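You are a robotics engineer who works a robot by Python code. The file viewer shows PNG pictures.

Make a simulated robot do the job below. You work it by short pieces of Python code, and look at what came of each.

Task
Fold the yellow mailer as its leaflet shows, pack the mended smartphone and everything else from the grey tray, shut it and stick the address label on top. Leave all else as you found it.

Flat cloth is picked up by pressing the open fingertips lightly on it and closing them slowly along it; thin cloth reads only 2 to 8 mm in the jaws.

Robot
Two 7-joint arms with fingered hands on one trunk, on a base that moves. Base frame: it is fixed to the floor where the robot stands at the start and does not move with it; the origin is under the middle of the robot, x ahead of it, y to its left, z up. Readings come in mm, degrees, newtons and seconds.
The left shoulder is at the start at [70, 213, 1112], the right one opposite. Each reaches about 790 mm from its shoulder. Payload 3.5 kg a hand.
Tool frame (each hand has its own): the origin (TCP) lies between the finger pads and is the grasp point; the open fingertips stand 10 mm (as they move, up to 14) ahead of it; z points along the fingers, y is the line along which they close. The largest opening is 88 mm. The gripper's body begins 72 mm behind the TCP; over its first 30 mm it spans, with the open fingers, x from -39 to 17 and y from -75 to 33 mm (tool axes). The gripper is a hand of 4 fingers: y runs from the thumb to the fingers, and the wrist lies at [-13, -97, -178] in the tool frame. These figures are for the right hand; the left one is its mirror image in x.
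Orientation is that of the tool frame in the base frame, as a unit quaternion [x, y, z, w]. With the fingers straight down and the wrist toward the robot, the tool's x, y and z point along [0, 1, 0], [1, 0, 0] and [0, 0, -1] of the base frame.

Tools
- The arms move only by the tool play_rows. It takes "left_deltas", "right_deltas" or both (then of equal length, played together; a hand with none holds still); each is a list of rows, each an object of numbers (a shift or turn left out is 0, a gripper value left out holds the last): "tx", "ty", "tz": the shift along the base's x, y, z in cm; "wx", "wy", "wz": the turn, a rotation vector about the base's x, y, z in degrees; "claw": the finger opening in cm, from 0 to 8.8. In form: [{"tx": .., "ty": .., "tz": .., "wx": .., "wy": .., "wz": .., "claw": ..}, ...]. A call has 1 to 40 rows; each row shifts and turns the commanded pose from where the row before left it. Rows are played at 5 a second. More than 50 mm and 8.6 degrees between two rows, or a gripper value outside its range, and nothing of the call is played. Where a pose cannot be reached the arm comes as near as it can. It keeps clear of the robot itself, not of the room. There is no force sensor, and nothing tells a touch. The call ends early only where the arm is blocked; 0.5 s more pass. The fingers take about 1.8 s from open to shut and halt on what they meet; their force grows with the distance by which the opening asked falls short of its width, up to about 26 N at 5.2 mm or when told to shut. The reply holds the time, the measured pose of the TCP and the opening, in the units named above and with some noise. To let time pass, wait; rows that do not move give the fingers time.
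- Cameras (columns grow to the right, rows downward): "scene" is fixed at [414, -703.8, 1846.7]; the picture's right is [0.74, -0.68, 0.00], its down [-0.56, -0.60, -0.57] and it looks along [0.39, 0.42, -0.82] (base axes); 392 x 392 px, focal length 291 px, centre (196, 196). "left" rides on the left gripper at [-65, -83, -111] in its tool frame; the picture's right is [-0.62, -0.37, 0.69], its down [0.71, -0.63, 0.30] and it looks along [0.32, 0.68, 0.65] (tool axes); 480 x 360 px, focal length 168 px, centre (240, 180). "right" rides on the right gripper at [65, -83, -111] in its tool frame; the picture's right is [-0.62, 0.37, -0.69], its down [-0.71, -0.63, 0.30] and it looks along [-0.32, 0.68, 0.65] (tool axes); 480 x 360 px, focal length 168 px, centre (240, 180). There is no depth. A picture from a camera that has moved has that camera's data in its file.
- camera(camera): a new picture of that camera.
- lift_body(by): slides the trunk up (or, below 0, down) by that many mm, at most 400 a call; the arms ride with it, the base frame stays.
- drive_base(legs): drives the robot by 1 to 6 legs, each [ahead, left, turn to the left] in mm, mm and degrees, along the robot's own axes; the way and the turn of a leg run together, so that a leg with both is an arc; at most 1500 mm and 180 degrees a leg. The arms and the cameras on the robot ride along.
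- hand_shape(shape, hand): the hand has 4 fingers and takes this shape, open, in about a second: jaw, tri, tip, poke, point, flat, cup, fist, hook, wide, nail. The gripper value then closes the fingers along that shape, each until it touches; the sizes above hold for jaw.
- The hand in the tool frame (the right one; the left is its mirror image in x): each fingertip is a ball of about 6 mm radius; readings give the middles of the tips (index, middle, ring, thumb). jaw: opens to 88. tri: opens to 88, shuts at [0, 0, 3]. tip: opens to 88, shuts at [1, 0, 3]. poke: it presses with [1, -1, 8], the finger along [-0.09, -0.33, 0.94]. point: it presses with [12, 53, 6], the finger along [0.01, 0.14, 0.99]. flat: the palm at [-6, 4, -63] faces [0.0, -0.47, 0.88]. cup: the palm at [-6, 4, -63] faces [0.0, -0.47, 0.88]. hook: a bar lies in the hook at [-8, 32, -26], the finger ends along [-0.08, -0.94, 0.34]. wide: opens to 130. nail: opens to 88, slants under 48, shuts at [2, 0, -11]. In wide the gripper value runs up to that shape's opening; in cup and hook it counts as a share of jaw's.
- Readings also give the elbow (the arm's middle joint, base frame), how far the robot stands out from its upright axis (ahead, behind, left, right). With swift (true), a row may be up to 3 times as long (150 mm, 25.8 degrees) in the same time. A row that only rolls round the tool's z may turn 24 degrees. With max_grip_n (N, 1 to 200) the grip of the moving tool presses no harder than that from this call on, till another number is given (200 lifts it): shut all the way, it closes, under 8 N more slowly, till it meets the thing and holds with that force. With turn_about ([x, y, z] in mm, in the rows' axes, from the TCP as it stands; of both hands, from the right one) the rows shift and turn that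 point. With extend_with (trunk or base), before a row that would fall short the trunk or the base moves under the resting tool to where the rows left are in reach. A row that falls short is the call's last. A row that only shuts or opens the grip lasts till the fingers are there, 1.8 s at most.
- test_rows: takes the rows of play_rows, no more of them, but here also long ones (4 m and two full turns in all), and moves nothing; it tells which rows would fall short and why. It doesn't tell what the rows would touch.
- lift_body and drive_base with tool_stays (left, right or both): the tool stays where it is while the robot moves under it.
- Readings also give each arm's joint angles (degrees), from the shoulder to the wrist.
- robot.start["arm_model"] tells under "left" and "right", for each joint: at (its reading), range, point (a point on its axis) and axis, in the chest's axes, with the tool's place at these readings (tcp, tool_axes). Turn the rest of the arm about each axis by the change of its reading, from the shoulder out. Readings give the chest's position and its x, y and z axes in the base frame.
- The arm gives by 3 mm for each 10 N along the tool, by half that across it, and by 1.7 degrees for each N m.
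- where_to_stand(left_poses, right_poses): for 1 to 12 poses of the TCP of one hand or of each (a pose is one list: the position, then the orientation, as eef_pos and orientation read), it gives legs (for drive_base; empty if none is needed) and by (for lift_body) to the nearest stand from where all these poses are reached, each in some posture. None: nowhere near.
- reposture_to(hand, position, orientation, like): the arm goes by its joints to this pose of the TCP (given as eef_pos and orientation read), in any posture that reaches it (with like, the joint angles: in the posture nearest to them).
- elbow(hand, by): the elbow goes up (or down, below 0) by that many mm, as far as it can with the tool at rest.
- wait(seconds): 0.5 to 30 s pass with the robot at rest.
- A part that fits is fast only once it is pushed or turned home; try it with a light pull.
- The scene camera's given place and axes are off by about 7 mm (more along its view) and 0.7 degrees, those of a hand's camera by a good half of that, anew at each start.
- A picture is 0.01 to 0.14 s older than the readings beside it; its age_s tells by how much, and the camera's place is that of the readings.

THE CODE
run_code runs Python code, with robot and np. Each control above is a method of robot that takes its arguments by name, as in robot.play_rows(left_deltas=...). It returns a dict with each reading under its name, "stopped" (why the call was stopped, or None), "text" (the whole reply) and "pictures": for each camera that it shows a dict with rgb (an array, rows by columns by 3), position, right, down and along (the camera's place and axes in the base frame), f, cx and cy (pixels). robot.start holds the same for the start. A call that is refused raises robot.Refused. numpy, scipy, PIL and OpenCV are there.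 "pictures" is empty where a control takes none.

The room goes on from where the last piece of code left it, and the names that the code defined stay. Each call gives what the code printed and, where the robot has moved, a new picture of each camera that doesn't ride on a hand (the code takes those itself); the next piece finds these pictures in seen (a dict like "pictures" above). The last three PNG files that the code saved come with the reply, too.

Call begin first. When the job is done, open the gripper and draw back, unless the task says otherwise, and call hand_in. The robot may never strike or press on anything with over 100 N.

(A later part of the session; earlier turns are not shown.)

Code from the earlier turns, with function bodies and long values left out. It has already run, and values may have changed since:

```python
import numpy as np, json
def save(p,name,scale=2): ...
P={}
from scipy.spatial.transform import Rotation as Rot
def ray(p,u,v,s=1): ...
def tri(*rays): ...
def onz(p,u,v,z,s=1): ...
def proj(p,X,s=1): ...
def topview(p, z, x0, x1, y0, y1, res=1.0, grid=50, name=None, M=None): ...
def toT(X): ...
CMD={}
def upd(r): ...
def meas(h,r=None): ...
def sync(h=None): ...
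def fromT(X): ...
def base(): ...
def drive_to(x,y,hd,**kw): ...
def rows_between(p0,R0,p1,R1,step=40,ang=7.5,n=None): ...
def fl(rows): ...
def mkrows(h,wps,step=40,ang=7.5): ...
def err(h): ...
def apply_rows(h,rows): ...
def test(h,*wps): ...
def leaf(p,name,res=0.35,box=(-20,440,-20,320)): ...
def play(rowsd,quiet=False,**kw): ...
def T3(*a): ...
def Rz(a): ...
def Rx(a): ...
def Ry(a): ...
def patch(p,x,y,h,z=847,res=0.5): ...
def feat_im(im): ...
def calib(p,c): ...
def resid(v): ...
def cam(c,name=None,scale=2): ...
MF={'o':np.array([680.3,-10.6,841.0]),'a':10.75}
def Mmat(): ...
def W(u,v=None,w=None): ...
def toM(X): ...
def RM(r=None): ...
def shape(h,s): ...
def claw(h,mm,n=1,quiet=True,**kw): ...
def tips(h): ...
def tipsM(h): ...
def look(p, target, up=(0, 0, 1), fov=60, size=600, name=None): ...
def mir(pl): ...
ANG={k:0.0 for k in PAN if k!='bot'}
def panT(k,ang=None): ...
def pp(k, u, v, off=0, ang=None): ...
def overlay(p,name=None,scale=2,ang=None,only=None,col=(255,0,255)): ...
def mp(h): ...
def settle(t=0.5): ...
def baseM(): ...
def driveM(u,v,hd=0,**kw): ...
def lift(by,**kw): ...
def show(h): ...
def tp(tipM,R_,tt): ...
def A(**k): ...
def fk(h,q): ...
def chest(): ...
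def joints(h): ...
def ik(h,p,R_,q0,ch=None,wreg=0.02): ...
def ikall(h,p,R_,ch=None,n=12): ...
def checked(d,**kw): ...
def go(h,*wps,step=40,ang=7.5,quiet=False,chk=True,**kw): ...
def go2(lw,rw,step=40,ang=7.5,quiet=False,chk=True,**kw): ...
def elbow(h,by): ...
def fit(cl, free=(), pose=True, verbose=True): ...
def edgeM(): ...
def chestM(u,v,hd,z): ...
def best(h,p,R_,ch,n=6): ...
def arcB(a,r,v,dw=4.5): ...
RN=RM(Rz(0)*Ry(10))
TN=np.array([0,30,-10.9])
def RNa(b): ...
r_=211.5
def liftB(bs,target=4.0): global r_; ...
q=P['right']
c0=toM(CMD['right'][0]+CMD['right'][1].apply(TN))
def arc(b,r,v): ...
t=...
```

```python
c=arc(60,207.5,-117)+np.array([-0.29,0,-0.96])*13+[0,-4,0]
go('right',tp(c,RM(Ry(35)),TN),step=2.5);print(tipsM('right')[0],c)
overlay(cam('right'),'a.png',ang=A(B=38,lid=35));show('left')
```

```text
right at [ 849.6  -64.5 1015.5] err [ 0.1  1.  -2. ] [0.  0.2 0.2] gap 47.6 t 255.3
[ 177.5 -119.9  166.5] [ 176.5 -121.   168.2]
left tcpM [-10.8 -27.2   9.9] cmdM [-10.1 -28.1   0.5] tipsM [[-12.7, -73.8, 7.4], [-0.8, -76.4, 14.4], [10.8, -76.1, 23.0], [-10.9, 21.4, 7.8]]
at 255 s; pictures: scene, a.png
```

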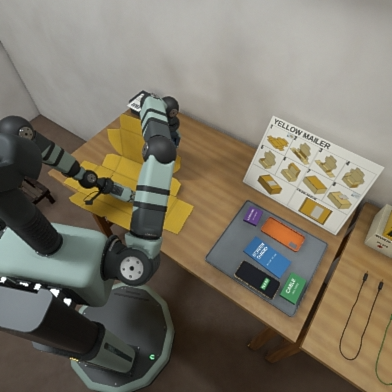

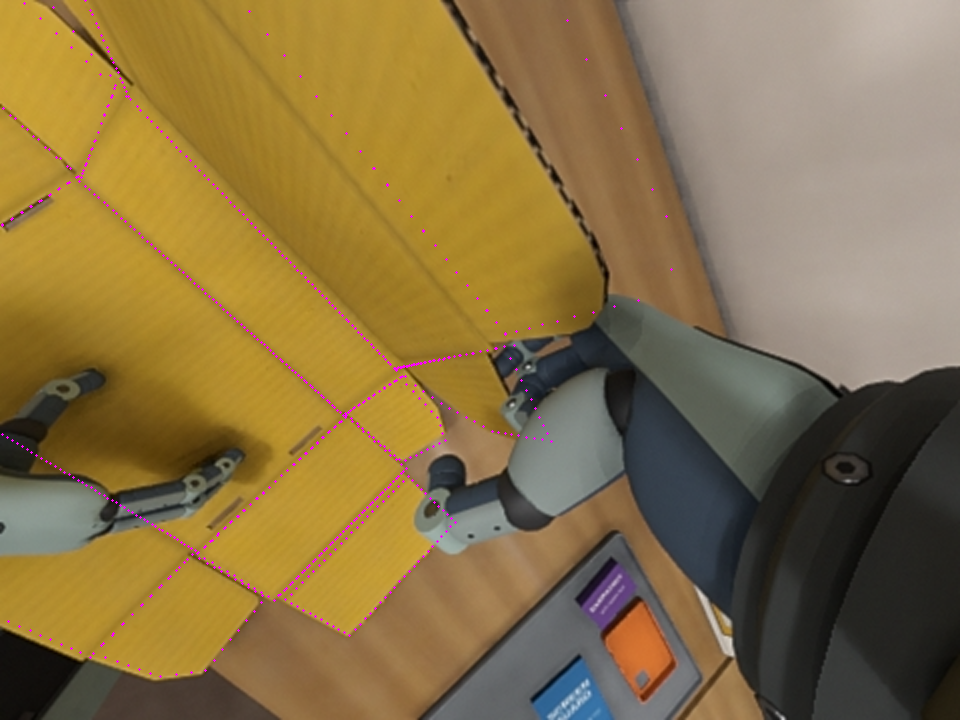

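```python
for bs in [(65,70,75,80),(85,90,95,100)]:
    go('right',*[tp(arc(b,193,-122),RM(Ry(35-(b-60))),TN) for b in bs],step=7);print(tipsM('right')[0],mp('left'))
    overlay(cam('right'),'a.png' if bs[0]==65 else 'b.png',ang=A(B=bs[-1]-22,lid=38))
overlay(cam('left'),'c.png',ang=A(B=78,lid=38));
```

```text
right at [ 789.1  -89.1 1027.9] err [ 2.1  1.7 -1.4] [-0.4  0.2  0.3] gap 47.3 t 260.9
[ 111.3 -120.5  190.2] [-10.6 -27.8  10.1]
right at [ 729.3 -113.2 1015.2] err [ 2.1  0.8 -3.4] [-0.2  0.3  0.1] gap 47.9 t 264.5
[  45.4 -122.2  188.2] [-10.6 -27.4  10.1]
at 265 s; pictures: scene, a.png, b.png, c.png
```

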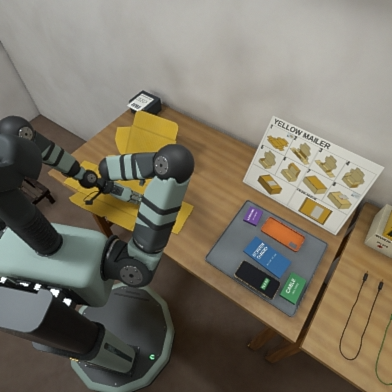

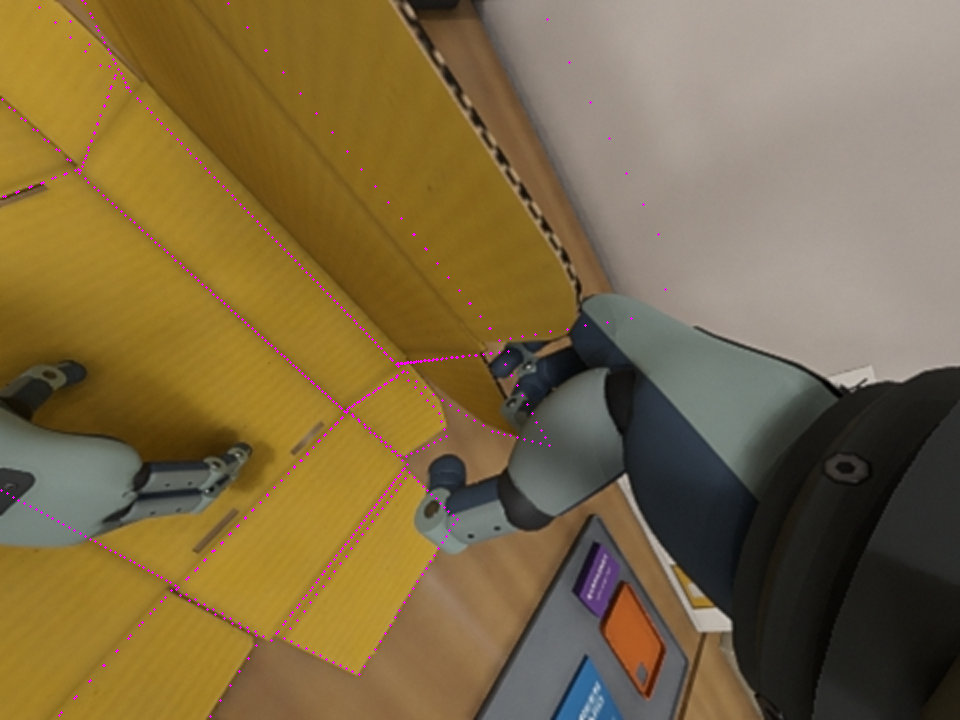

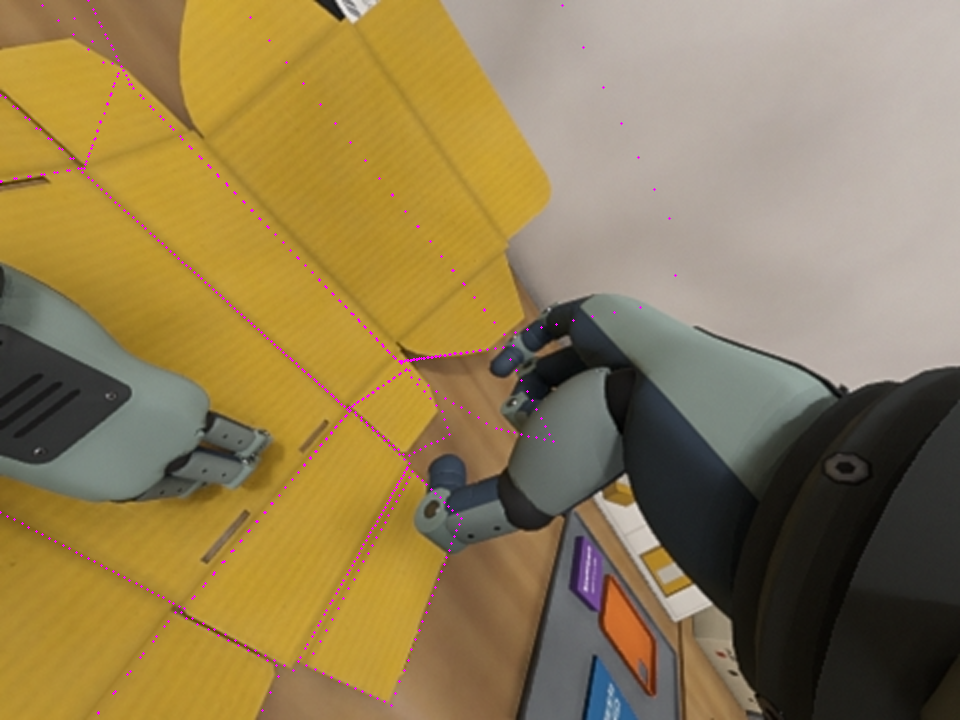

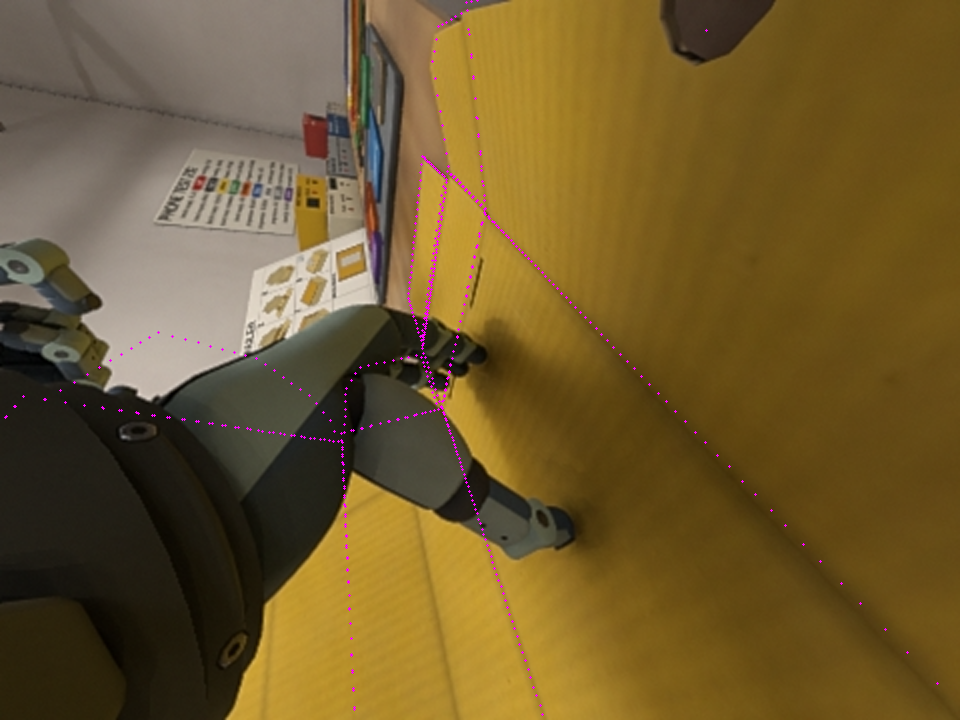

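```python
q=P['right'];ANG['B']=25;ANG['lid']=15;ANG['eBR']=0
fit([(q,400,346,2,'lid',156,-109),(q,203,136,2,'lid',156,109),(q,507,246,2,'lid',302.5,-108),(q,437,410,2,'eBR',136,-188),(q,348,408,2,'bot',79,-117),(q,315,435,2,'bot',40.5,-112.5),(q,226,536,2,'bot',-40,-112.5),(q,388,702,2,'IR',-70.5,-278),(q,81,167,2,'bot',79,117)],['B','lid'])
overlay(q,'a.png');print(pp('B',154,-116),pp('lid',302,-108),pp('tuck',375,0),pp('wR',217,-175))
```

```text
MF {'o': array([668.9,  -3.2, 841. ]), 'a': np.float64(21.24851743708182)} {'B': 18.1, 'lid': 29.2} res px [-1.  -1.9 -0.1  0.3 -0.1 -0.3  0.7  0.2 -0.3 -1.  -0.5  0.7  0.3  0.1  0.5  0.9  0.5  0.3]
[ 150.2 -116.    25.1] [ 250.4 -108.   134. ] [299.8   0.  187.7] [ 192.8 -175.    71.5]
at 265 s; pictures: a.png
```

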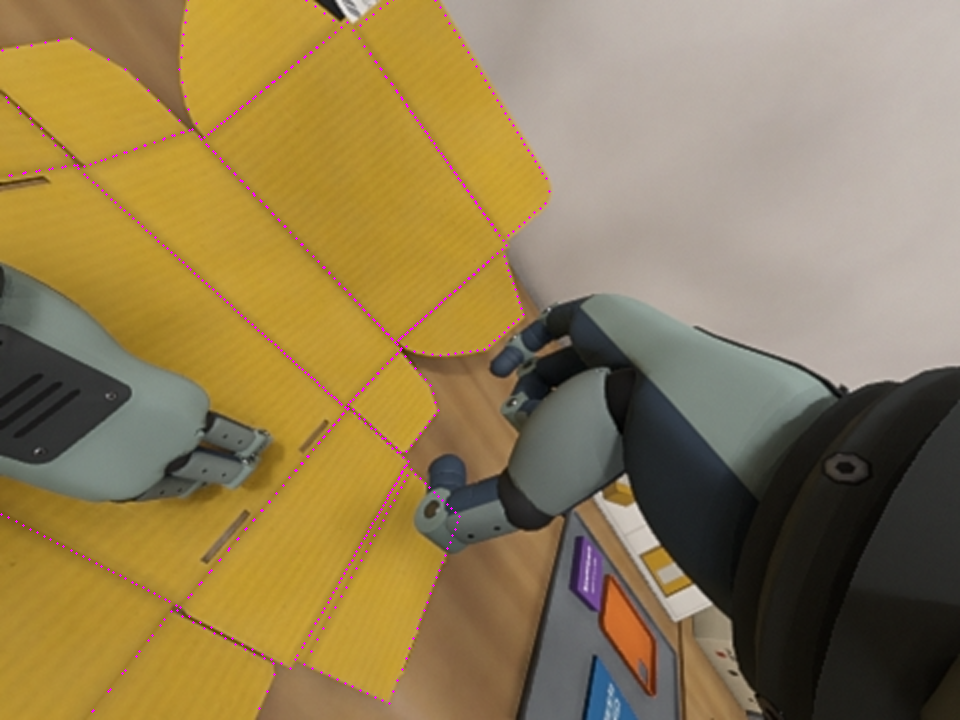

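```python
def Rflat(psi,s,phi,h='right'):
    psi,s,phi=np.radians([psi,s,phi])
    f=np.array([np.cos(psi)*np.cos(s),np.sin(psi)*np.cos(s),-np.sin(s)])
    n=np.array([-np.sin(phi),0,np.cos(phi)]);n-=f*(n@f);n/=np.linalg.norm(n)
    Mw=np.array([np.cross(f,n),f,n]).T
    ft=np.array([0,0.75,0.66]);ft/=np.linalg.norm(ft);nt=np.array([0,-ft[2],ft[1]])
    Mt=np.array([np.cross(ft,nt),ft,nt]).T
    return Rz(MF['a'])*Rot.from_matrix(Mw@Mt.T)
TF=np.array([-9,88,-15.])
def cB(b,rr=15,l=25,v=-95): return pp('lid',154+rr,v,-7,A(B=b,lid=l))
path=[((185,-215,45),Rflat(95,14,65)),((185,-95,30),Rflat(95,14,62))]+[(cB(b),Rflat(ps,s,ph)) for b,ps,s,ph in [(25,97,14,62),(45,100,15,70),(70,103,15,85),(95,105,18,105),(125,105,22,130)]]
q=joints('right');print(q,baseM())
for c,R_ in path:
    q,e,el,mg=ik('right',*tp(c,R_,TF),q);print(np.array(c),q,round(e,1),el,round(mg))
for mg,q,el in ikall('right',*tp(*path[1],TF)): print(round(mg),q,el)
```

```text
[150.6  19.8  59.6 134.8  69.9  -1.3  30.9] (array([-427.5, -113. ]), np.float64(15.451482562918184))
[ 185 -215   45] [ 80.4  54.6  74.1  50.2  19.9 -92.6 -14.7] 0.0 [ -60.1 -464.4  225.3] 22
[185 -95  30] [ 74.3  47.2  86.2  58.7  20.9 -75.   -8.4] 0.0 [ -44.8 -431.4  203.5] 40
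[161.7 -95.   40.7] [ 75.   51.1  86.8  66.5  22.3 -72.9  -8.1] 0.0 [ -53.1 -449.   210.3] 42
[143.  -95.   67.5] [ 81.7  53.7  81.8  72.5  23.3 -72.9 -13.3] 0.0 [ -55.6 -459.4  232.9] 42
[108.7 -95.   89.4] [ 88.6  57.7  75.4  82.   22.9 -71.2 -25.4] 0.0 [ -65.8 -476.5  253.8] 44
[ 68.3 -95.   94.7] [ 98.1  61.3  66.6  93.   26.2 -64.8 -45. ] 0.0 [ -78.1 -491.6  277.3] 50
[ 22.6 -95.   78. ] [104.4  65.3  60.  105.5  29.8 -51.8 -70.5] 0.0 [ -94.3 -508.1  287.8] 39
40 [ 74.2  46.9  87.1  58.3  23.3 -74.9 -10.3] [ -44.3 -430.4  203.3]
40 [ 75.   47.9  81.6  60.2   8.3 -75.    1.3] [ -46.4 -435.   204.7]
40 [ 75.6  48.   78.   60.4  -1.6 -75.    8.7] [ -46.6 -435.6  205.2]
40 [ 75.8  47.9  76.4  60.3  -5.9 -75.   12. ] [ -46.4 -435.3  205.1]
40 [ 75.7  47.9  76.9  60.3  -4.6 -75.   11. ] [ -46.5 -435.4  205.2]
40 [ 75.8  47.8  76.2  60.2  -6.4 -75.   12.4] [ -46.4 -435.1  205.1]
40 [ 73.7  44.5  92.2  53.8  40.4 -75.1 -24. ] [ -39.  -418.8  201.8]
40 [ 75.   44.   66.2  53.3 -41.8 -75.2  40.3] [ -41.  -419.2  194.7]
39 [ 74.6  43.3  65.7  51.8 -45.4 -75.4  43.4] [ -40.3 -416.1  192.1]
at 265 s; pictures: none, as the robot has not moved
```

```python
go('right',(W(90,-280,170),RM(Rz(50))),step=30)
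shape('right','flat');settle(1.0);TF=tips('right')[1].copy();print(tips('right'))
go('right',tp((170,-230,130),Rflat(92,20,80),TF),step=30)
go('right',tp((188,-215,45),Rflat(95,14,62),TF),step=20)
print(joints('right'));show('right')
go('right',tp((188,-95,32),Rflat(95,14,62),TF),step=10);show('right')
overlay(cam('right'),'a.png');overlay(cam('left'),'b.png');
```

```text
right at [ 856.3 -230.1 1006.7] err [ 2.   1.4 -4.3] [-0.4 -0.2  0.3] gap 47.9 t 269.0
[[  9.7  81.2 -20.6]
 [ -8.8  85.2 -10.8]
 [-27.7  79.7 -18.2]
 [ 32.4  48.9 -38.6]]
right at [ 872.3 -222.  1005.3] err [ 0.   1.1 -3.9] [ 0.1 -0.   0.2] gap 0.5 t 274.5
right at [ 895.4 -197.3  934.3] err [ 0.2  2.5 -2.6] [ 0.2 -0.1  0. ] gap 0.5 t 276.0
[  82.1   45.8   69.1   36.3   39.6 -100.7  -31.6]
right tcpM [ 140.7 -263.    93.3] cmdM [ 139.7 -265.3   95.9] tipsM [[202.5, -217.3, 58.5], [192.0, -214.0, 41.4], [182.6, -224.2, 29.0], [209.9, -248.3, 92.7]]
right at [854.  -87.8 918.9] err [ 2.3  0.1 -5. ] [ 0.1 -0.1  0.2] gap 0.5 t 279.9
right tcpM [ 141.8 -146.    77.9] cmdM [ 139.7 -145.3   82.9] tipsM [[203.5, -100.1, 43.1], [191.8, -95.3, 26.6], [183.6, -107.1, 13.6], [211.3, -130.3, 76.6]]
at 280 s; pictures: scene, a.png, b.png
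```

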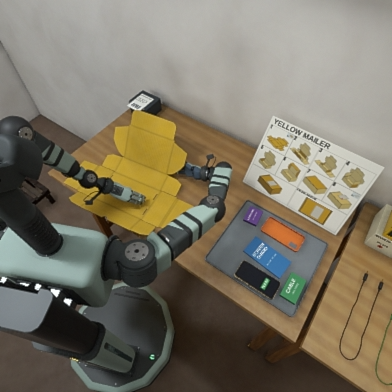

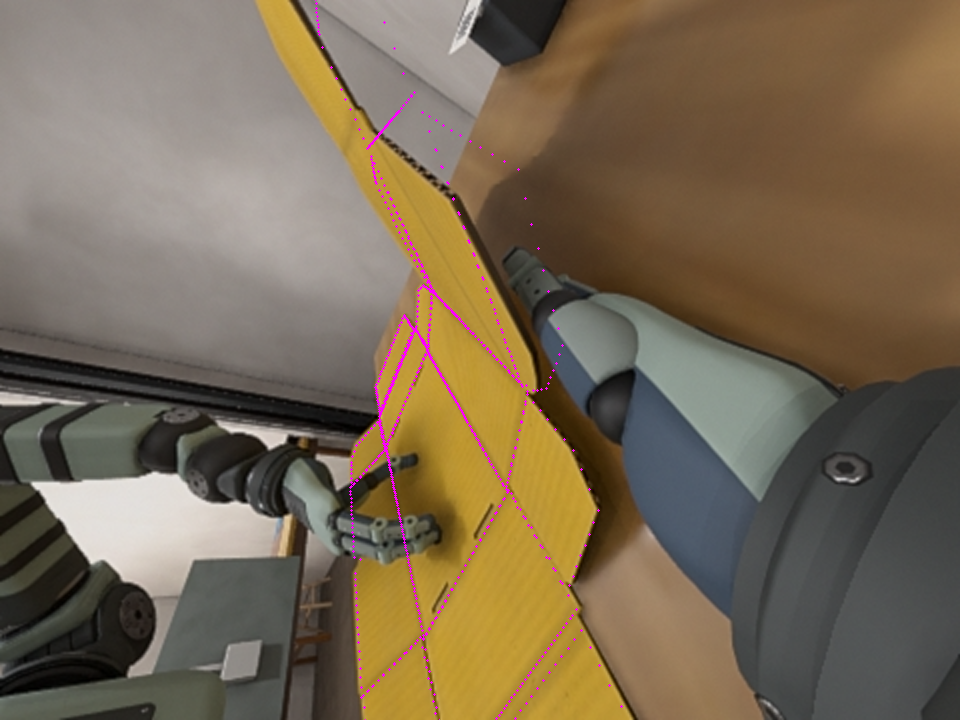

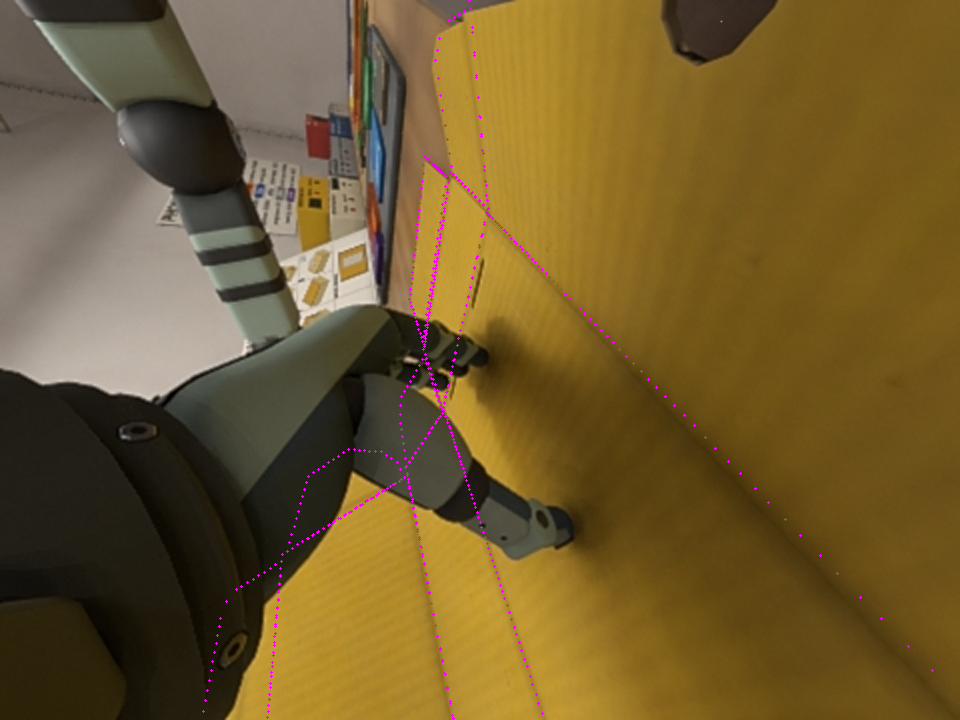

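```python
sync('right')
def pB(b,l=28,rr=8):
    ps=np.interp(b,[25,70,95],[97,103,105]);s=np.interp(b,[25,70,95,125],[14,15,18,22]);ph=np.interp(b,[25,45,70,95,125,145],[62,68,82,100,127,145])
    return tp(cB(b,rr,l),Rflat(ps,s,ph),TF)
go('right',*[pB(b) for b in (22,30,40,50,60)],step=6);show('right');show('left')
overlay(cam('right'),'a.png',ang=A(B=60,lid=30))
go('right',*[pB(b) for b in (70,80,90,100)],step=6);show('right');show('left')
overlay(cam('right'),'b.png',ang=A(B=100,lid=30));
```

```text
right at [ 793.  -120.   959.1] err [-0.9  0.   2.1] [ 0.  -0.2  0.1] gap 0.5 t 286.1
right tcpM [  73.3 -153.9  118.1] cmdM [  74.1 -154.2  116. ] tipsM [[132.2, -97.5, 96.4], [131.5, -94.8, 75.6], [129.6, -108.0, 59.4], [137.0, -126.0, 132.4]]
left tcpM [-11.7 -32.4  11.8] cmdM [ -9.9 -30.5   0.5] tipsM [[-12.7, -75.4, 7.8], [-1.8, -81.5, 16.6], [9.8, -81.3, 25.1], [-11.7, 16.3, 9.5]]
right at [ 744.  -149.7  948.1] err [1.5 1.3 2.9] [ 0.  -0.3 -0.4] gap 0.5 t 289.5
right tcpM [  16.9 -163.8  107.1] cmdM [  15.  -164.4  104.2] tipsM [[68.3, -97.1, 112.0], [72.4, -92.8, 91.7], [79.6, -106.2, 77.5], [63.5, -126.5, 145.6]]
left tcpM [-11.7 -32.4  11.8] cmdM [ -9.9 -30.5   0.5] tipsM [[-12.7, -75.4, 7.8], [-1.8, -81.5, 16.6], [9.8, -81.3, 25.1], [-11.7, 16.3, 9.5]]
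at 290 s; pictures: scene, a.png, b.png
```

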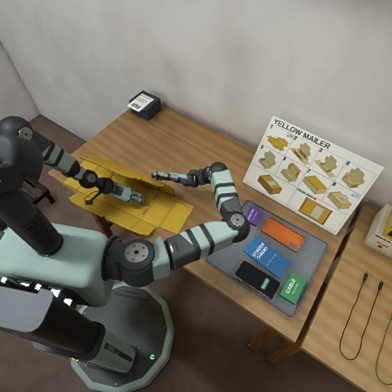

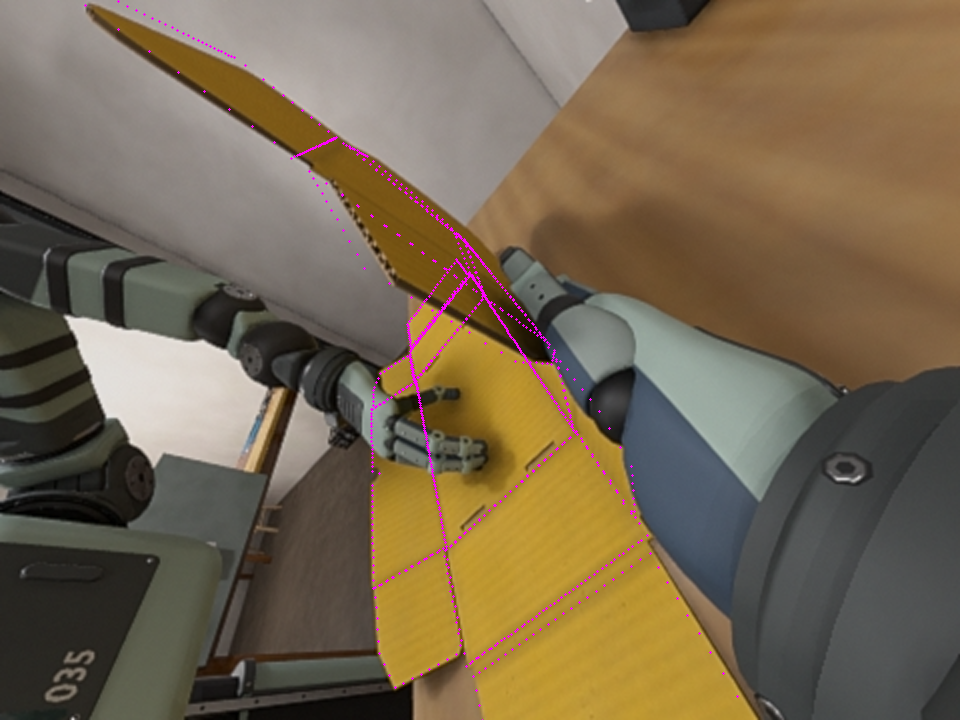

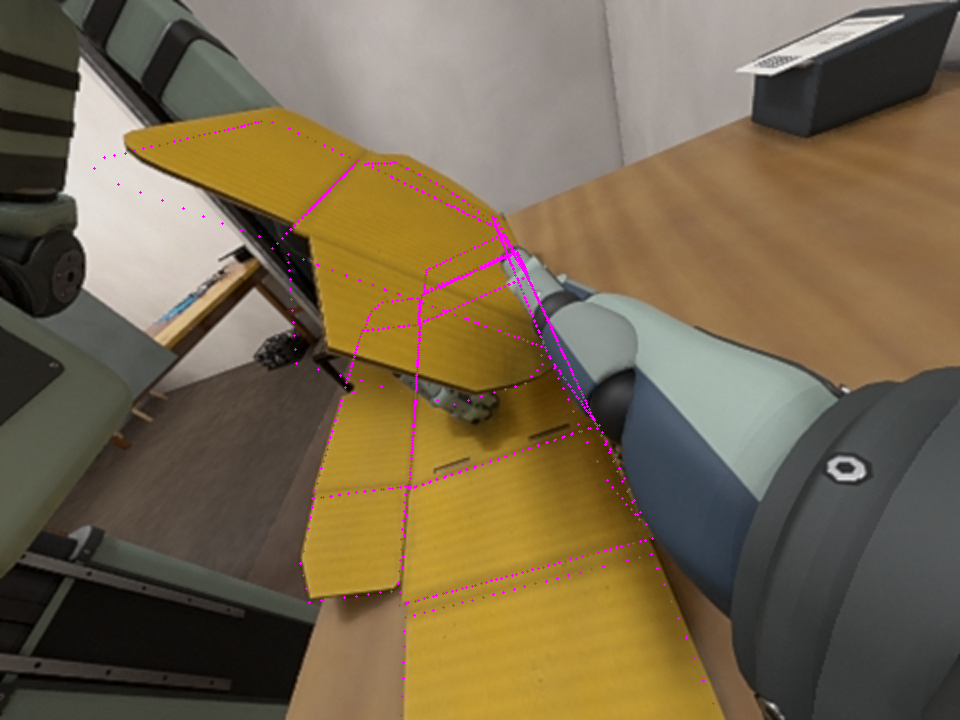

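```python
def pB2(b,r=62,ph=None):
    s=np.interp(b,[95,125],[18,22])
    return tp(pp('B',76.5+r,-95,-7,A(B=b)),Rflat(108,s,ph or min(b,122)),TF)
go('right',pB2(103,72),pB2(110,66),pB2(120),step=5);show('right');show('left')
overlay(cam('right'),'a.png',ang=A(B=118,lid=10))
go('right',pB2(128),pB2(136),step=4);show('right');show('left')
overlay(cam('right'),'b.png',ang=A(B=133,lid=0))
go('right',pB2(120),pB2(105),pB2(90),tp((125,-110,70),Rflat(105,18,85),TF),step=6);show('right');show('left')
overlay(cam('right'),'c.png',ang=A(B=90,lid=0));
```

```text
right at [ 743.2 -159.1  907.5] err [ 2.4 -0.5  4.6] [ 0.9 -0.1 -0.5] gap 0.5 t 294.3
right tcpM [  12.7 -172.3   66.5] cmdM [  10.6 -170.9   61.9] tipsM [[53.1, -97.9, 87.4], [62.2, -93.8, 68.1], [70.7, -106.8, 53.7], [43.1, -131.2, 115.9]]
left tcpM [-11.7 -32.4  11.8] cmdM [ -9.9 -30.5   0.5] tipsM [[-12.8, -75.5, 7.9], [-1.9, -81.5, 16.7], [9.8, -81.3, 25.2], [-12.2, 15.1, 10.4]]
right at [ 728.8 -162.1  897.6] err [0.9 2.  5. ] [ 0.9 -0.1 -0.7] gap 0.5 t 296.5
right tcpM [  -1.8 -169.8   56.6] cmdM [  -3.3 -171.4   51.6] tipsM [[34.2, -98.5, 74.5], [43.4, -91.7, 58.9], [55.3, -102.4, 45.0], [27.8, -128.7, 107.1]]
left tcpM [-11.8 -32.3  11.7] cmdM [ -9.9 -30.5   0.5] tipsM [[-14.3, -76.9, 8.1], [-2.0, -81.5, 16.5], [9.6, -81.3, 25.1], [-12.2, 15.2, 10.4]]
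right at [ 801.4 -136.8  948.1] err [-2.3 -1.   1.1] [ 0.3 -0.2  0.2] gap 80.6 t 301.0
right tcpM [  75.1 -172.6  107.1] cmdM [  77.5 -172.5  106. ] tipsM [[130.8, -112.1, 91.3], [125.1, -110.3, 71.1], [128.5, -123.5, 56.7], [135.2, -138.9, 126.4]]
left tcpM [-11.6 -32.5  12. ] cmdM [ -9.9 -30.5   0.5] tipsM [[-13.6, -75.5, 8.1], [-1.9, -81.7, 16.6], [9.8, -81.6, 25.2], [-11.9, 15.0, 10.8]]
at 301 s; pictures: scene, a.png, b.png, c.png
```

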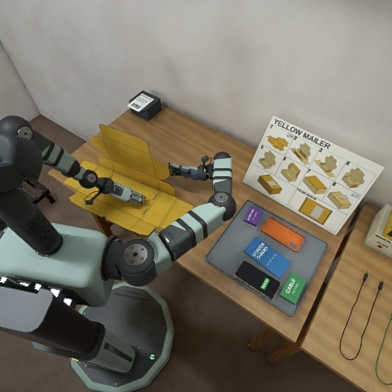

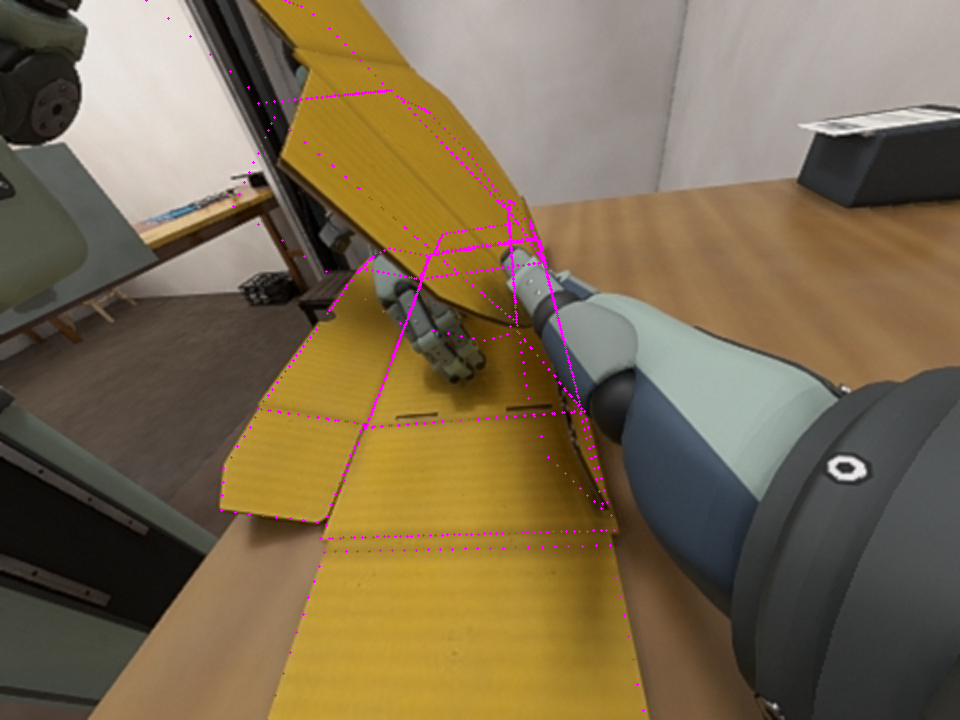

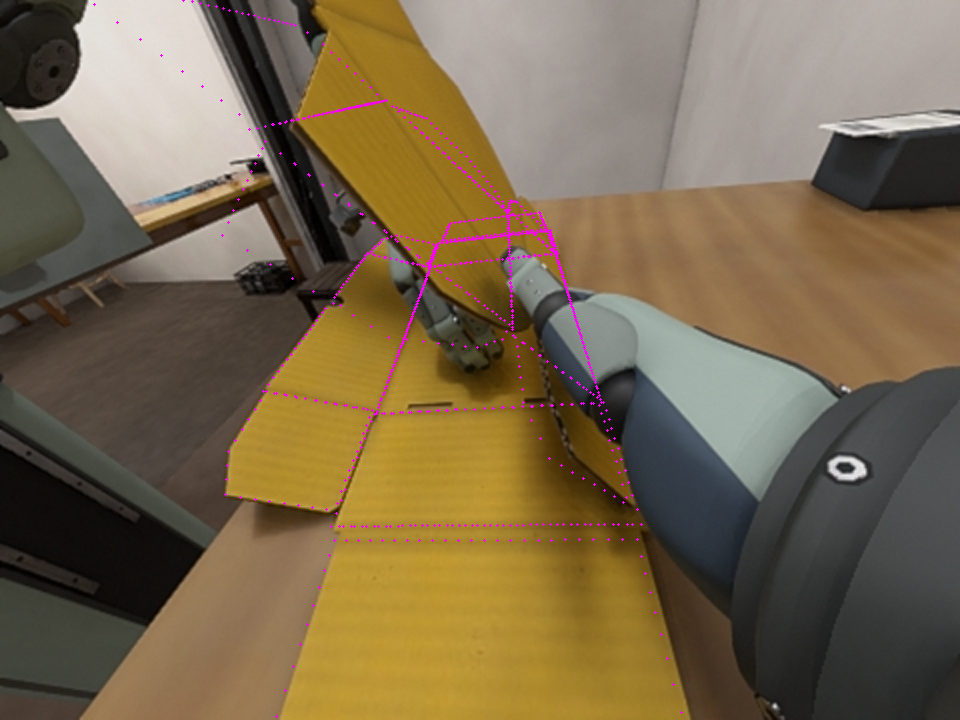

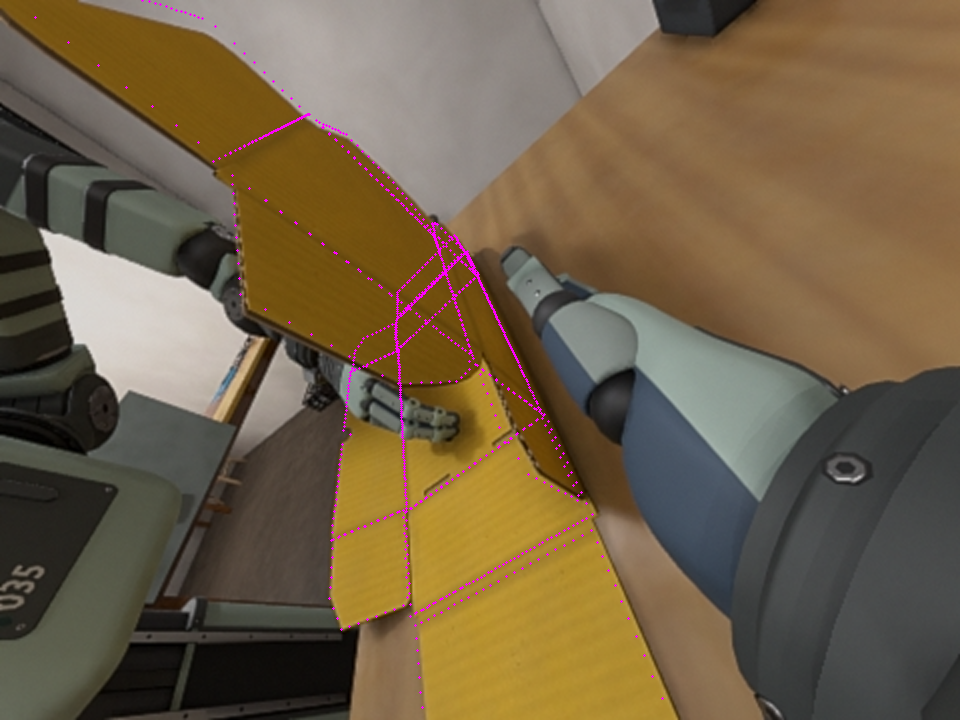

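```python
ANG.update(B=90,lid=2)
go('right',tp((130,-230,80),Rflat(95,18,85),TF),tp((20,-300,150),RM(Rz(50)),TF),step=25)
go('left',(W(-20,-25,40),None),(W(-50,20,140),RM(Rz(-75))),step=20)
show('left');show('right')
overlay(cam('left'),'a.png');overlay(cam('right'),'b.png')
for st in [(-600,0,0,1080),(-560,-20,0,1106),(-560,40,0,1106)]:
    ch=chestM(*st);print(st)
    for yaw in (15,40):
        print(yaw,' R start',best('right',*tp((-175,-30,-8),RM(Rz(yaw)*Ry(-5)),TF),ch))
        print(yaw,' R end',best('right',*tp((-45,-30,52),RM(Rz(yaw)*Ry(-5)),TF),ch))
    print(' L hold',best('left',W(0,0,5),RM(Rz(-90)),ch))
```

```text
right at [ 760.2 -353.   982.8] err [-0.3  0.4  2.6] [-0.1 -0.1 -0.1] gap 80.6 t 307.2
left at [613.8  -1.8 979.3] err [-1.3  0.9 -1.7] [-0.  -0.3 -0.1] gap 85.3 t 310.4
left tcpM [-50.9  21.2 138.3] cmdM [-50.  20. 140.] tipsM [[-42.9, -28.0, 136.7], [-29.5, -24.3, 136.4], [-15.5, -21.0, 138.4], [-63.9, 70.7, 137.3]]
right tcpM [ -41.2 -358.6  139.9] cmdM [ -41.5 -359.6  139.2] tipsM [[3.3, -290.7, 160.6], [21.3, -298.5, 152.9], [31.9, -313.4, 160.6], [-35.7, -299.5, 179.8]]
(-600, 0, 0, 1080)
15  R start none
15  R end mg 20 q [124.  19.  57. 123.  52.  26.  -5.] el [-282. -283.  384.]
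40  R start none
40  R end mg 23 q [122.  38.  52. 120.  30.  13. -53.] el [-310. -376.  351.]
 L hold mg 24 q [105.   2.  32.  51. -10. -52. -76.] el [-237.  210.  292.]
(-560, -20, 0, 1106)
15  R start none
15  R end mg 15 q [121.  11.  58. 129.  58.  32.   8.] el [-228. -265.  402.]
40  R start none
40  R end mg 16 q [117.  36.  54. 127.  32.  23. -49.] el [-258. -388.  364.]
 L hold mg 31 q [110.   8.  32.  69.  -6. -41. -82.] el [-203.  222.  340.]
(-560, 40, 0, 1106)
15  R start none
15  R end mg 9 q [122.  26.  54. 135.  54.  35.  -4.] el [-245. -278.  394.]
40  R start none
40  R end mg 14 q [119.  50.  51. 129.  31.  18. -61.] el [-300. -384.  347.]
 L hold mg 23 q [108.   0.  33.  63.  -6. -41. -76.] el [-200.  240.  329.]
at 310 s; pictures: scene, a.png, b.png
```

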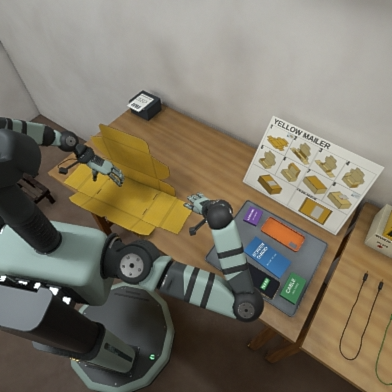

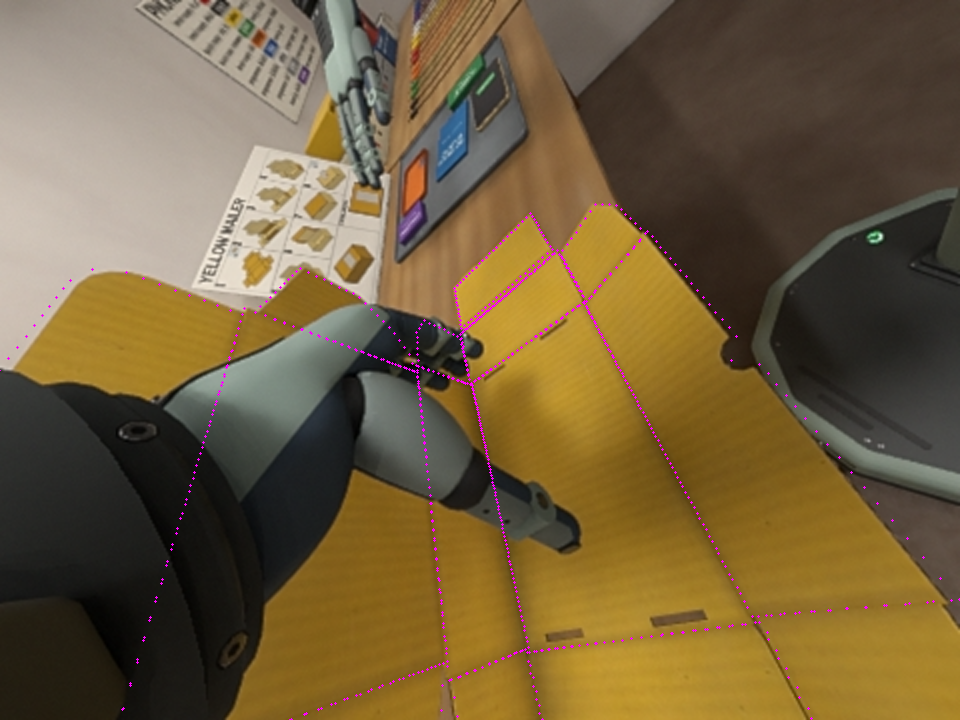

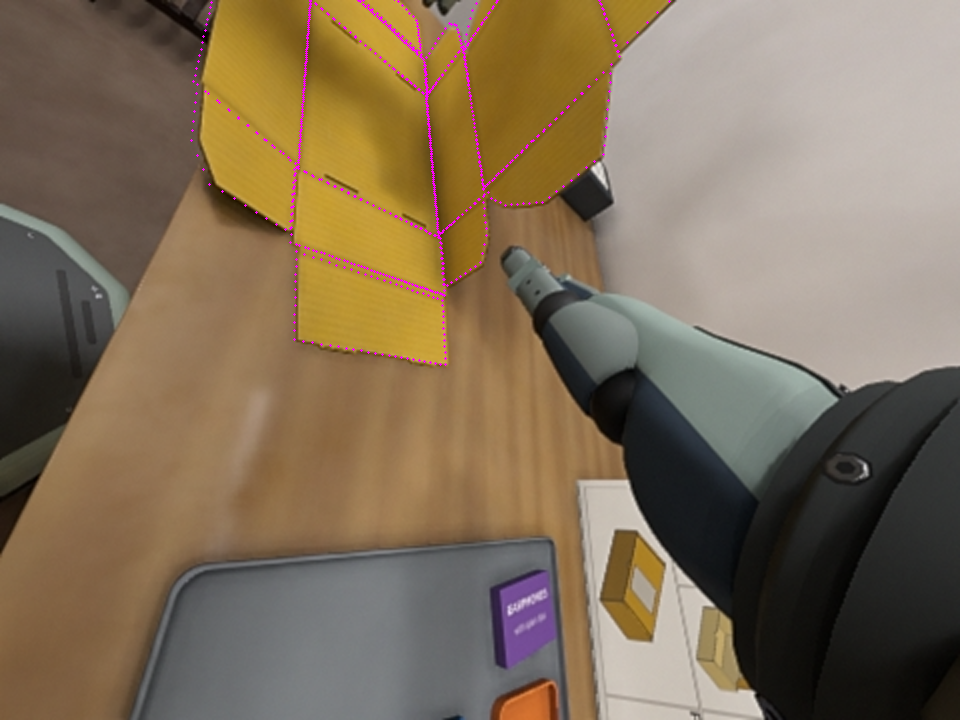

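```python
ANG['F']=23
go('right',(W(0,-330,170),None))
driveM(-560,-20,0)
show('left');show('right');print(edgeM())
TF=tips('right')[1].copy();print(TF)
go2([(W(-5,0,130),RM(Ry(-4)*Rz(-88)))],[tp((-190,-110,90),Rflat(60,25,160),TF)],step=30)
overlay(cam('left'),'a.png')
def pF(a,r=60,v=-30): return tp(pp('F',-76-r,v,-7,A(F=a)),Rflat(60,20,np.clip(180-a,70,155)),TF)
test('right',tp((-175,-55,0),Rflat(60,20,155),TF),tp((-137,-30,2),Rflat(60,20,155),TF),*[pF(a) for a in (23,50,90,130)])
```

```text
right at [ 786.5 -310.3 1012.5] err [-2.   0.4  1.5] [-0.1  0.1 -0. ] gap 80.6 t 312.0
base [ 150.6 -221.5   21.8] None
baseM (array([-562.4,  -15.6]), np.float64(0.5514825629181814))
left tcpM [-161.9   10.9  137.8] cmdM [-161.9   10.9  137.8] tipsM [[-166.7, -38.7, 136.2], [-152.8, -38.6, 135.8], [-138.5, -39.0, 137.9], [-161.8, 62.0, 136.9]]
right tcpM [-205.4 -339.9  171.7] cmdM [-205.4 -339.9  171.7] tipsM [[-144.9, -285.9, 192.3], [-129.5, -298.1, 184.5], [-123.1, -315.2, 192.2], [-184.8, -284.1, 211.5]]
[[-56.0, 360.0], [-102.0, 63.0], [-148.0, -233.0]]
[ -9.2  86.1 -13.2]
right hand would fall short: row 4, 5, 6, 7, 8 (row 4: joint 4 at its end (1 is at the shoulder); short by 9.0 mm and 1.0 degrees; the last pose is in reach with the trunk moved by 50.0 mm; with extend_with the robot looks for a place from which the rows are in reach)
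left fingertips at the last pose, as now bent (base frame): [[678.0, -52.0, 970.0], [691.0, -46.0, 970.0], [704.0, -42.0, 974.0], [643.0, 42.0, 971.0]]
right fingertips at the last pose, as now bent (base frame): [[513.0, -177.0, 942.0], [531.0, -175.0, 931.0], [548.0, -186.0, 932.0], [483.0, -206.0, 958.0]]
Traceback (most recent call last):
  File "code60", line 7, in <module>
    go2([(W(-5,0,130),RM(Ry(-4)*Rz(-88)))],[tp((-190,-110,90),Rflat(60,25,160),TF)],step=30)
    ~~~^^^^^^^^^^^^^^^^^^^^^^^^^^^^^^^^^^^^^^^^^^^^^^^^^^^^^^^^^^^^^^^^^^^^^^^^^^^^^^^^^^^^^
  File "code20", line 43, in go2
    if chk: checked(d)
            ~~~~~~~^^^
  File "code20", line 32, in checked
    print(r['text']);raise RuntimeError('not in reach; nothing moved')
                     ^^^^^^^^^^^^^^^^^^^^^^^^^^^^^^^^^^^^^^^^^^^^^^^^^
RuntimeError: not in reach; nothing moved
at 315 s; pictures: scene
```

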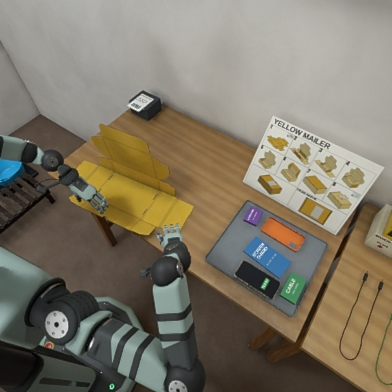

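```python
lift(70)
go('left',(W(-5,0,130),RM(Ry(-4)*Rz(-88))),step=30)
def pF(a,r=60,v=-30): return tp(pp('F',-76-r,v,-7,A(F=a)),Rflat(62,20,np.clip(180-a,70,155)),TF)
test('right',tp((-185,-250,60),Rflat(62,20,160),TF),tp((-175,-75,5),Rflat(62,20,155),TF),tp((-137,-30,2),Rflat(62,20,155),TF),*[pF(a) for a in (23,50,90,130)])
overlay(cam('left'),'a.png');
```

```text
chest [157.2, -224.1, 1185.5] None
left at [666.3  -4.  975.7] err [2.1 1.  4.7] [ 0.2  0.2 -0.3] gap 85.3 t 319.4
23 every row is in reach
right fingertips at the last pose, as now bent (base frame): [[646.0, -50.0, 913.0], [639.0, -47.0, 893.0], [637.0, -61.0, 879.0], [640.0, -76.0, 950.0]]
at 319 s; pictures: scene, a.png
```

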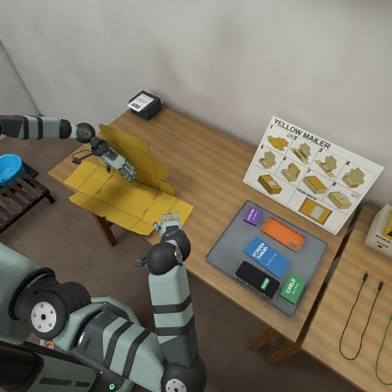

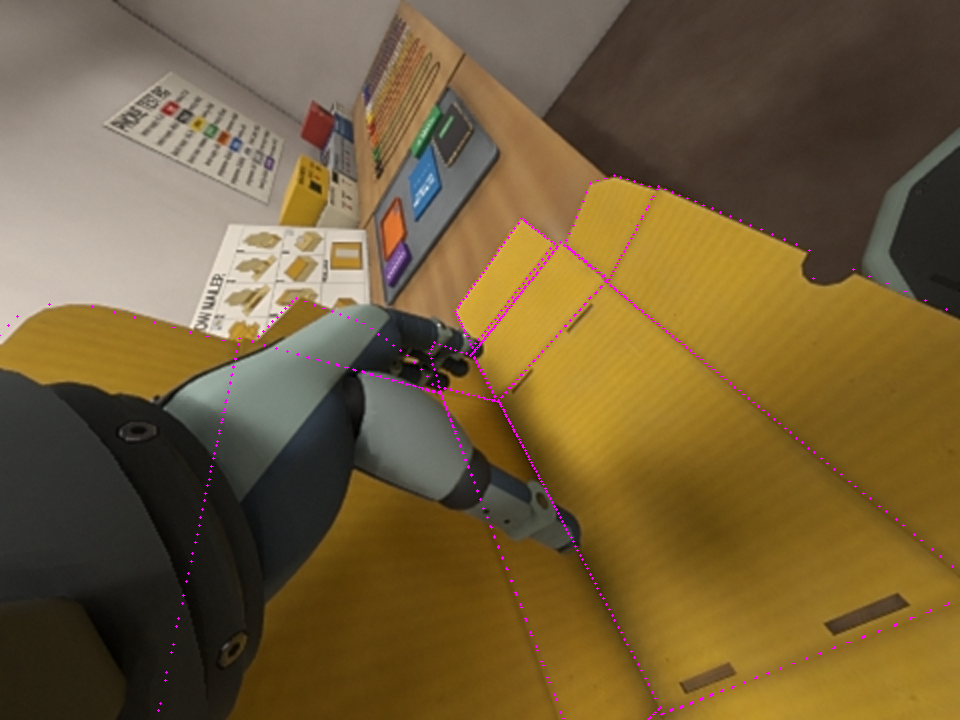

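```python
settle();sync()
go('left',(W(3,0,25),RM(Ry(-4)*Rz(-90)*Ry(-1))),step=20)
go('left',(W(3,0,3),None),step=5);show('left')
go('right',tp((-185,-250,60),Rflat(62,20,160),TF),tp((-178,-75,5),Rflat(62,20,155),TF),step=25)
go('right',tp((-137,-30,2),Rflat(62,20,155),TF),step=12);show('right')
go('right',*[pF(a) for a in (23,35,50,65,80,95)],step=6);show('right');show('left')
overlay(cam('left'),'a.png',ang=A(F=92))
```

```text
left at [669.8  -2.8 865.2] err [-1.9 -0.7 -0.8] [-0.  -0.4  0.5] gap 85.3 t 322.1
left at [671.3  -3.1 850.5] err [-0.4 -1.   6.5] [-0.5 -0.8  0.3] gap 79.5 t 323.6
left tcpM [ 2.3 -0.8  9.5] cmdM [3. 0. 3.] tipsM [[-2.3, -50.5, 9.0], [11.6, -50.3, 9.7], [25.7, -50.5, 12.8], [1.7, 51.1, 6.6]]
right at [ 489.1 -203.1  810.6] err [0.8 2.6 0.4] [-0.  -0.1  0.1] gap 80.6 t 328.5
right at [ 512.6 -146.6  808.1] err [2.4 2.3 0.9] [-0.1 -0.1  0.2] gap 80.6 t 330.2
right tcpM [-197.7  -77.   -32.9] cmdM [-200.8  -78.2  -33.8] tipsM [[-151.4, -25.7, 14.4], [-134.1, -28.5, 2.8], [-123.2, -44.2, 1.6], [-189.1, -43.4, 29.7]]
right at [ 532.4 -100.6  925.3] err [-2.   1.9  0.7] [0.1 0.1 0.4] gap 80.6 t 335.7
right tcpM [-162.5  -41.3   84.3] cmdM [-161.3  -43.8   83.6] tipsM [[-79.7, -29.2, 83.0], [-75.6, -29.0, 62.1], [-81.7, -40.6, 48.4], [-99.6, -48.4, 117.7]]
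left tcpM [ 4.  -2.3 10.5] cmdM [3. 0. 3.] tipsM [[-0.4, -52.0, 9.6], [14.7, -52.4, 9.0], [27.6, -52.0, 13.5], [4.1, 46.9, 8.7]]
at 336 s; pictures: scene, a.png
```

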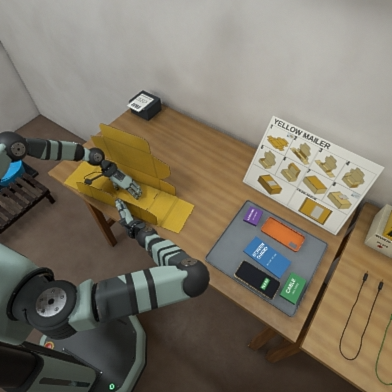

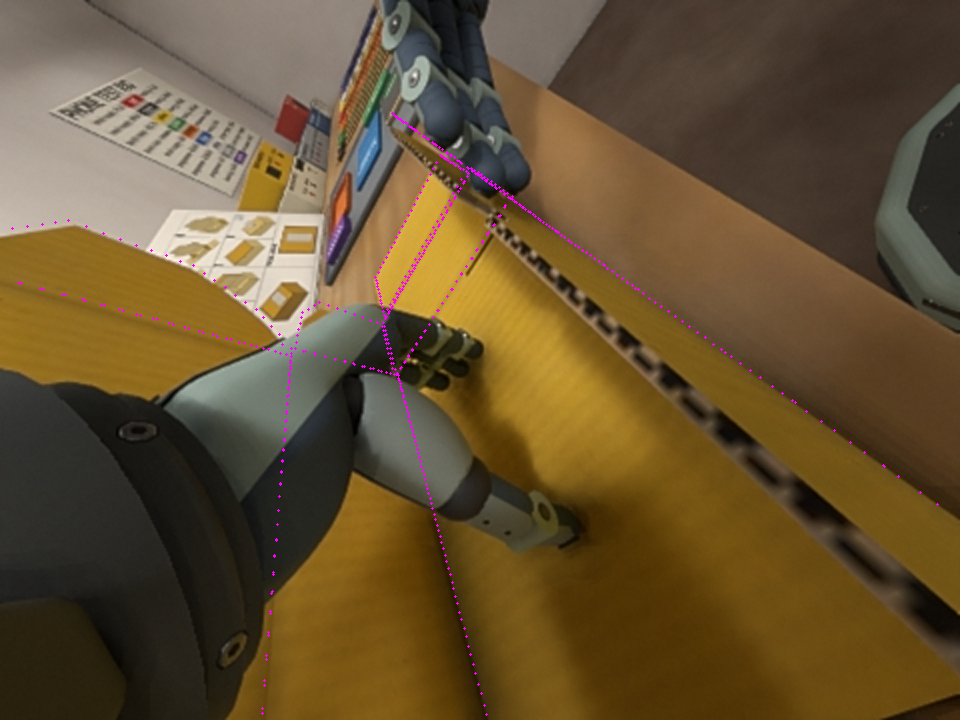

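```python
go('right',*[pF(a,57) for a in (105,115,124)],step=4);show('right');show('left')
overlay(cam('left'),'a.png',ang=A(F=125))
go('right',*[pF(a,57) for a in (105,85,60)],step=6);settle(1);show('left')
overlay(cam('left'),'b.png',ang=A(F=90));overlay(cam('right'),'c.png',ang=A(F=90));
```

```text
right at [563.7 -85.3 935.6] err [-1.1  1.   2.2] [ 0.2 -0.2  0.4] gap 80.6 t 340.8
right tcpM [-127.8  -38.4   94.6] cmdM [-127.1  -39.8   92.4] tipsM [[-46.6, -33.1, 74.8], [-47.4, -29.8, 54.0], [-57.7, -39.4, 40.7], [-60.2, -55.2, 110.8]]
left tcpM [ 4.  -1.8 10.2] cmdM [3. 0. 3.] tipsM [[-0.4, -51.5, 9.1], [14.7, -51.9, 8.5], [27.6, -51.5, 13.1], [2.8, 47.3, 9.6]]
right at [ 513.2 -126.7  875.9] err [1.6 1.5 1.2] [0.4 0.1 0.1] gap 80.6 t 345.1
left tcpM [ 4.1 -2.5 10.2] cmdM [3. 0. 3.] tipsM [[-0.3, -52.1, 9.1], [13.4, -53.0, 10.1], [27.7, -52.2, 13.0], [3.7, 46.9, 8.4]]
at 347 s; pictures: scene, a.png, b.png, c.png
```

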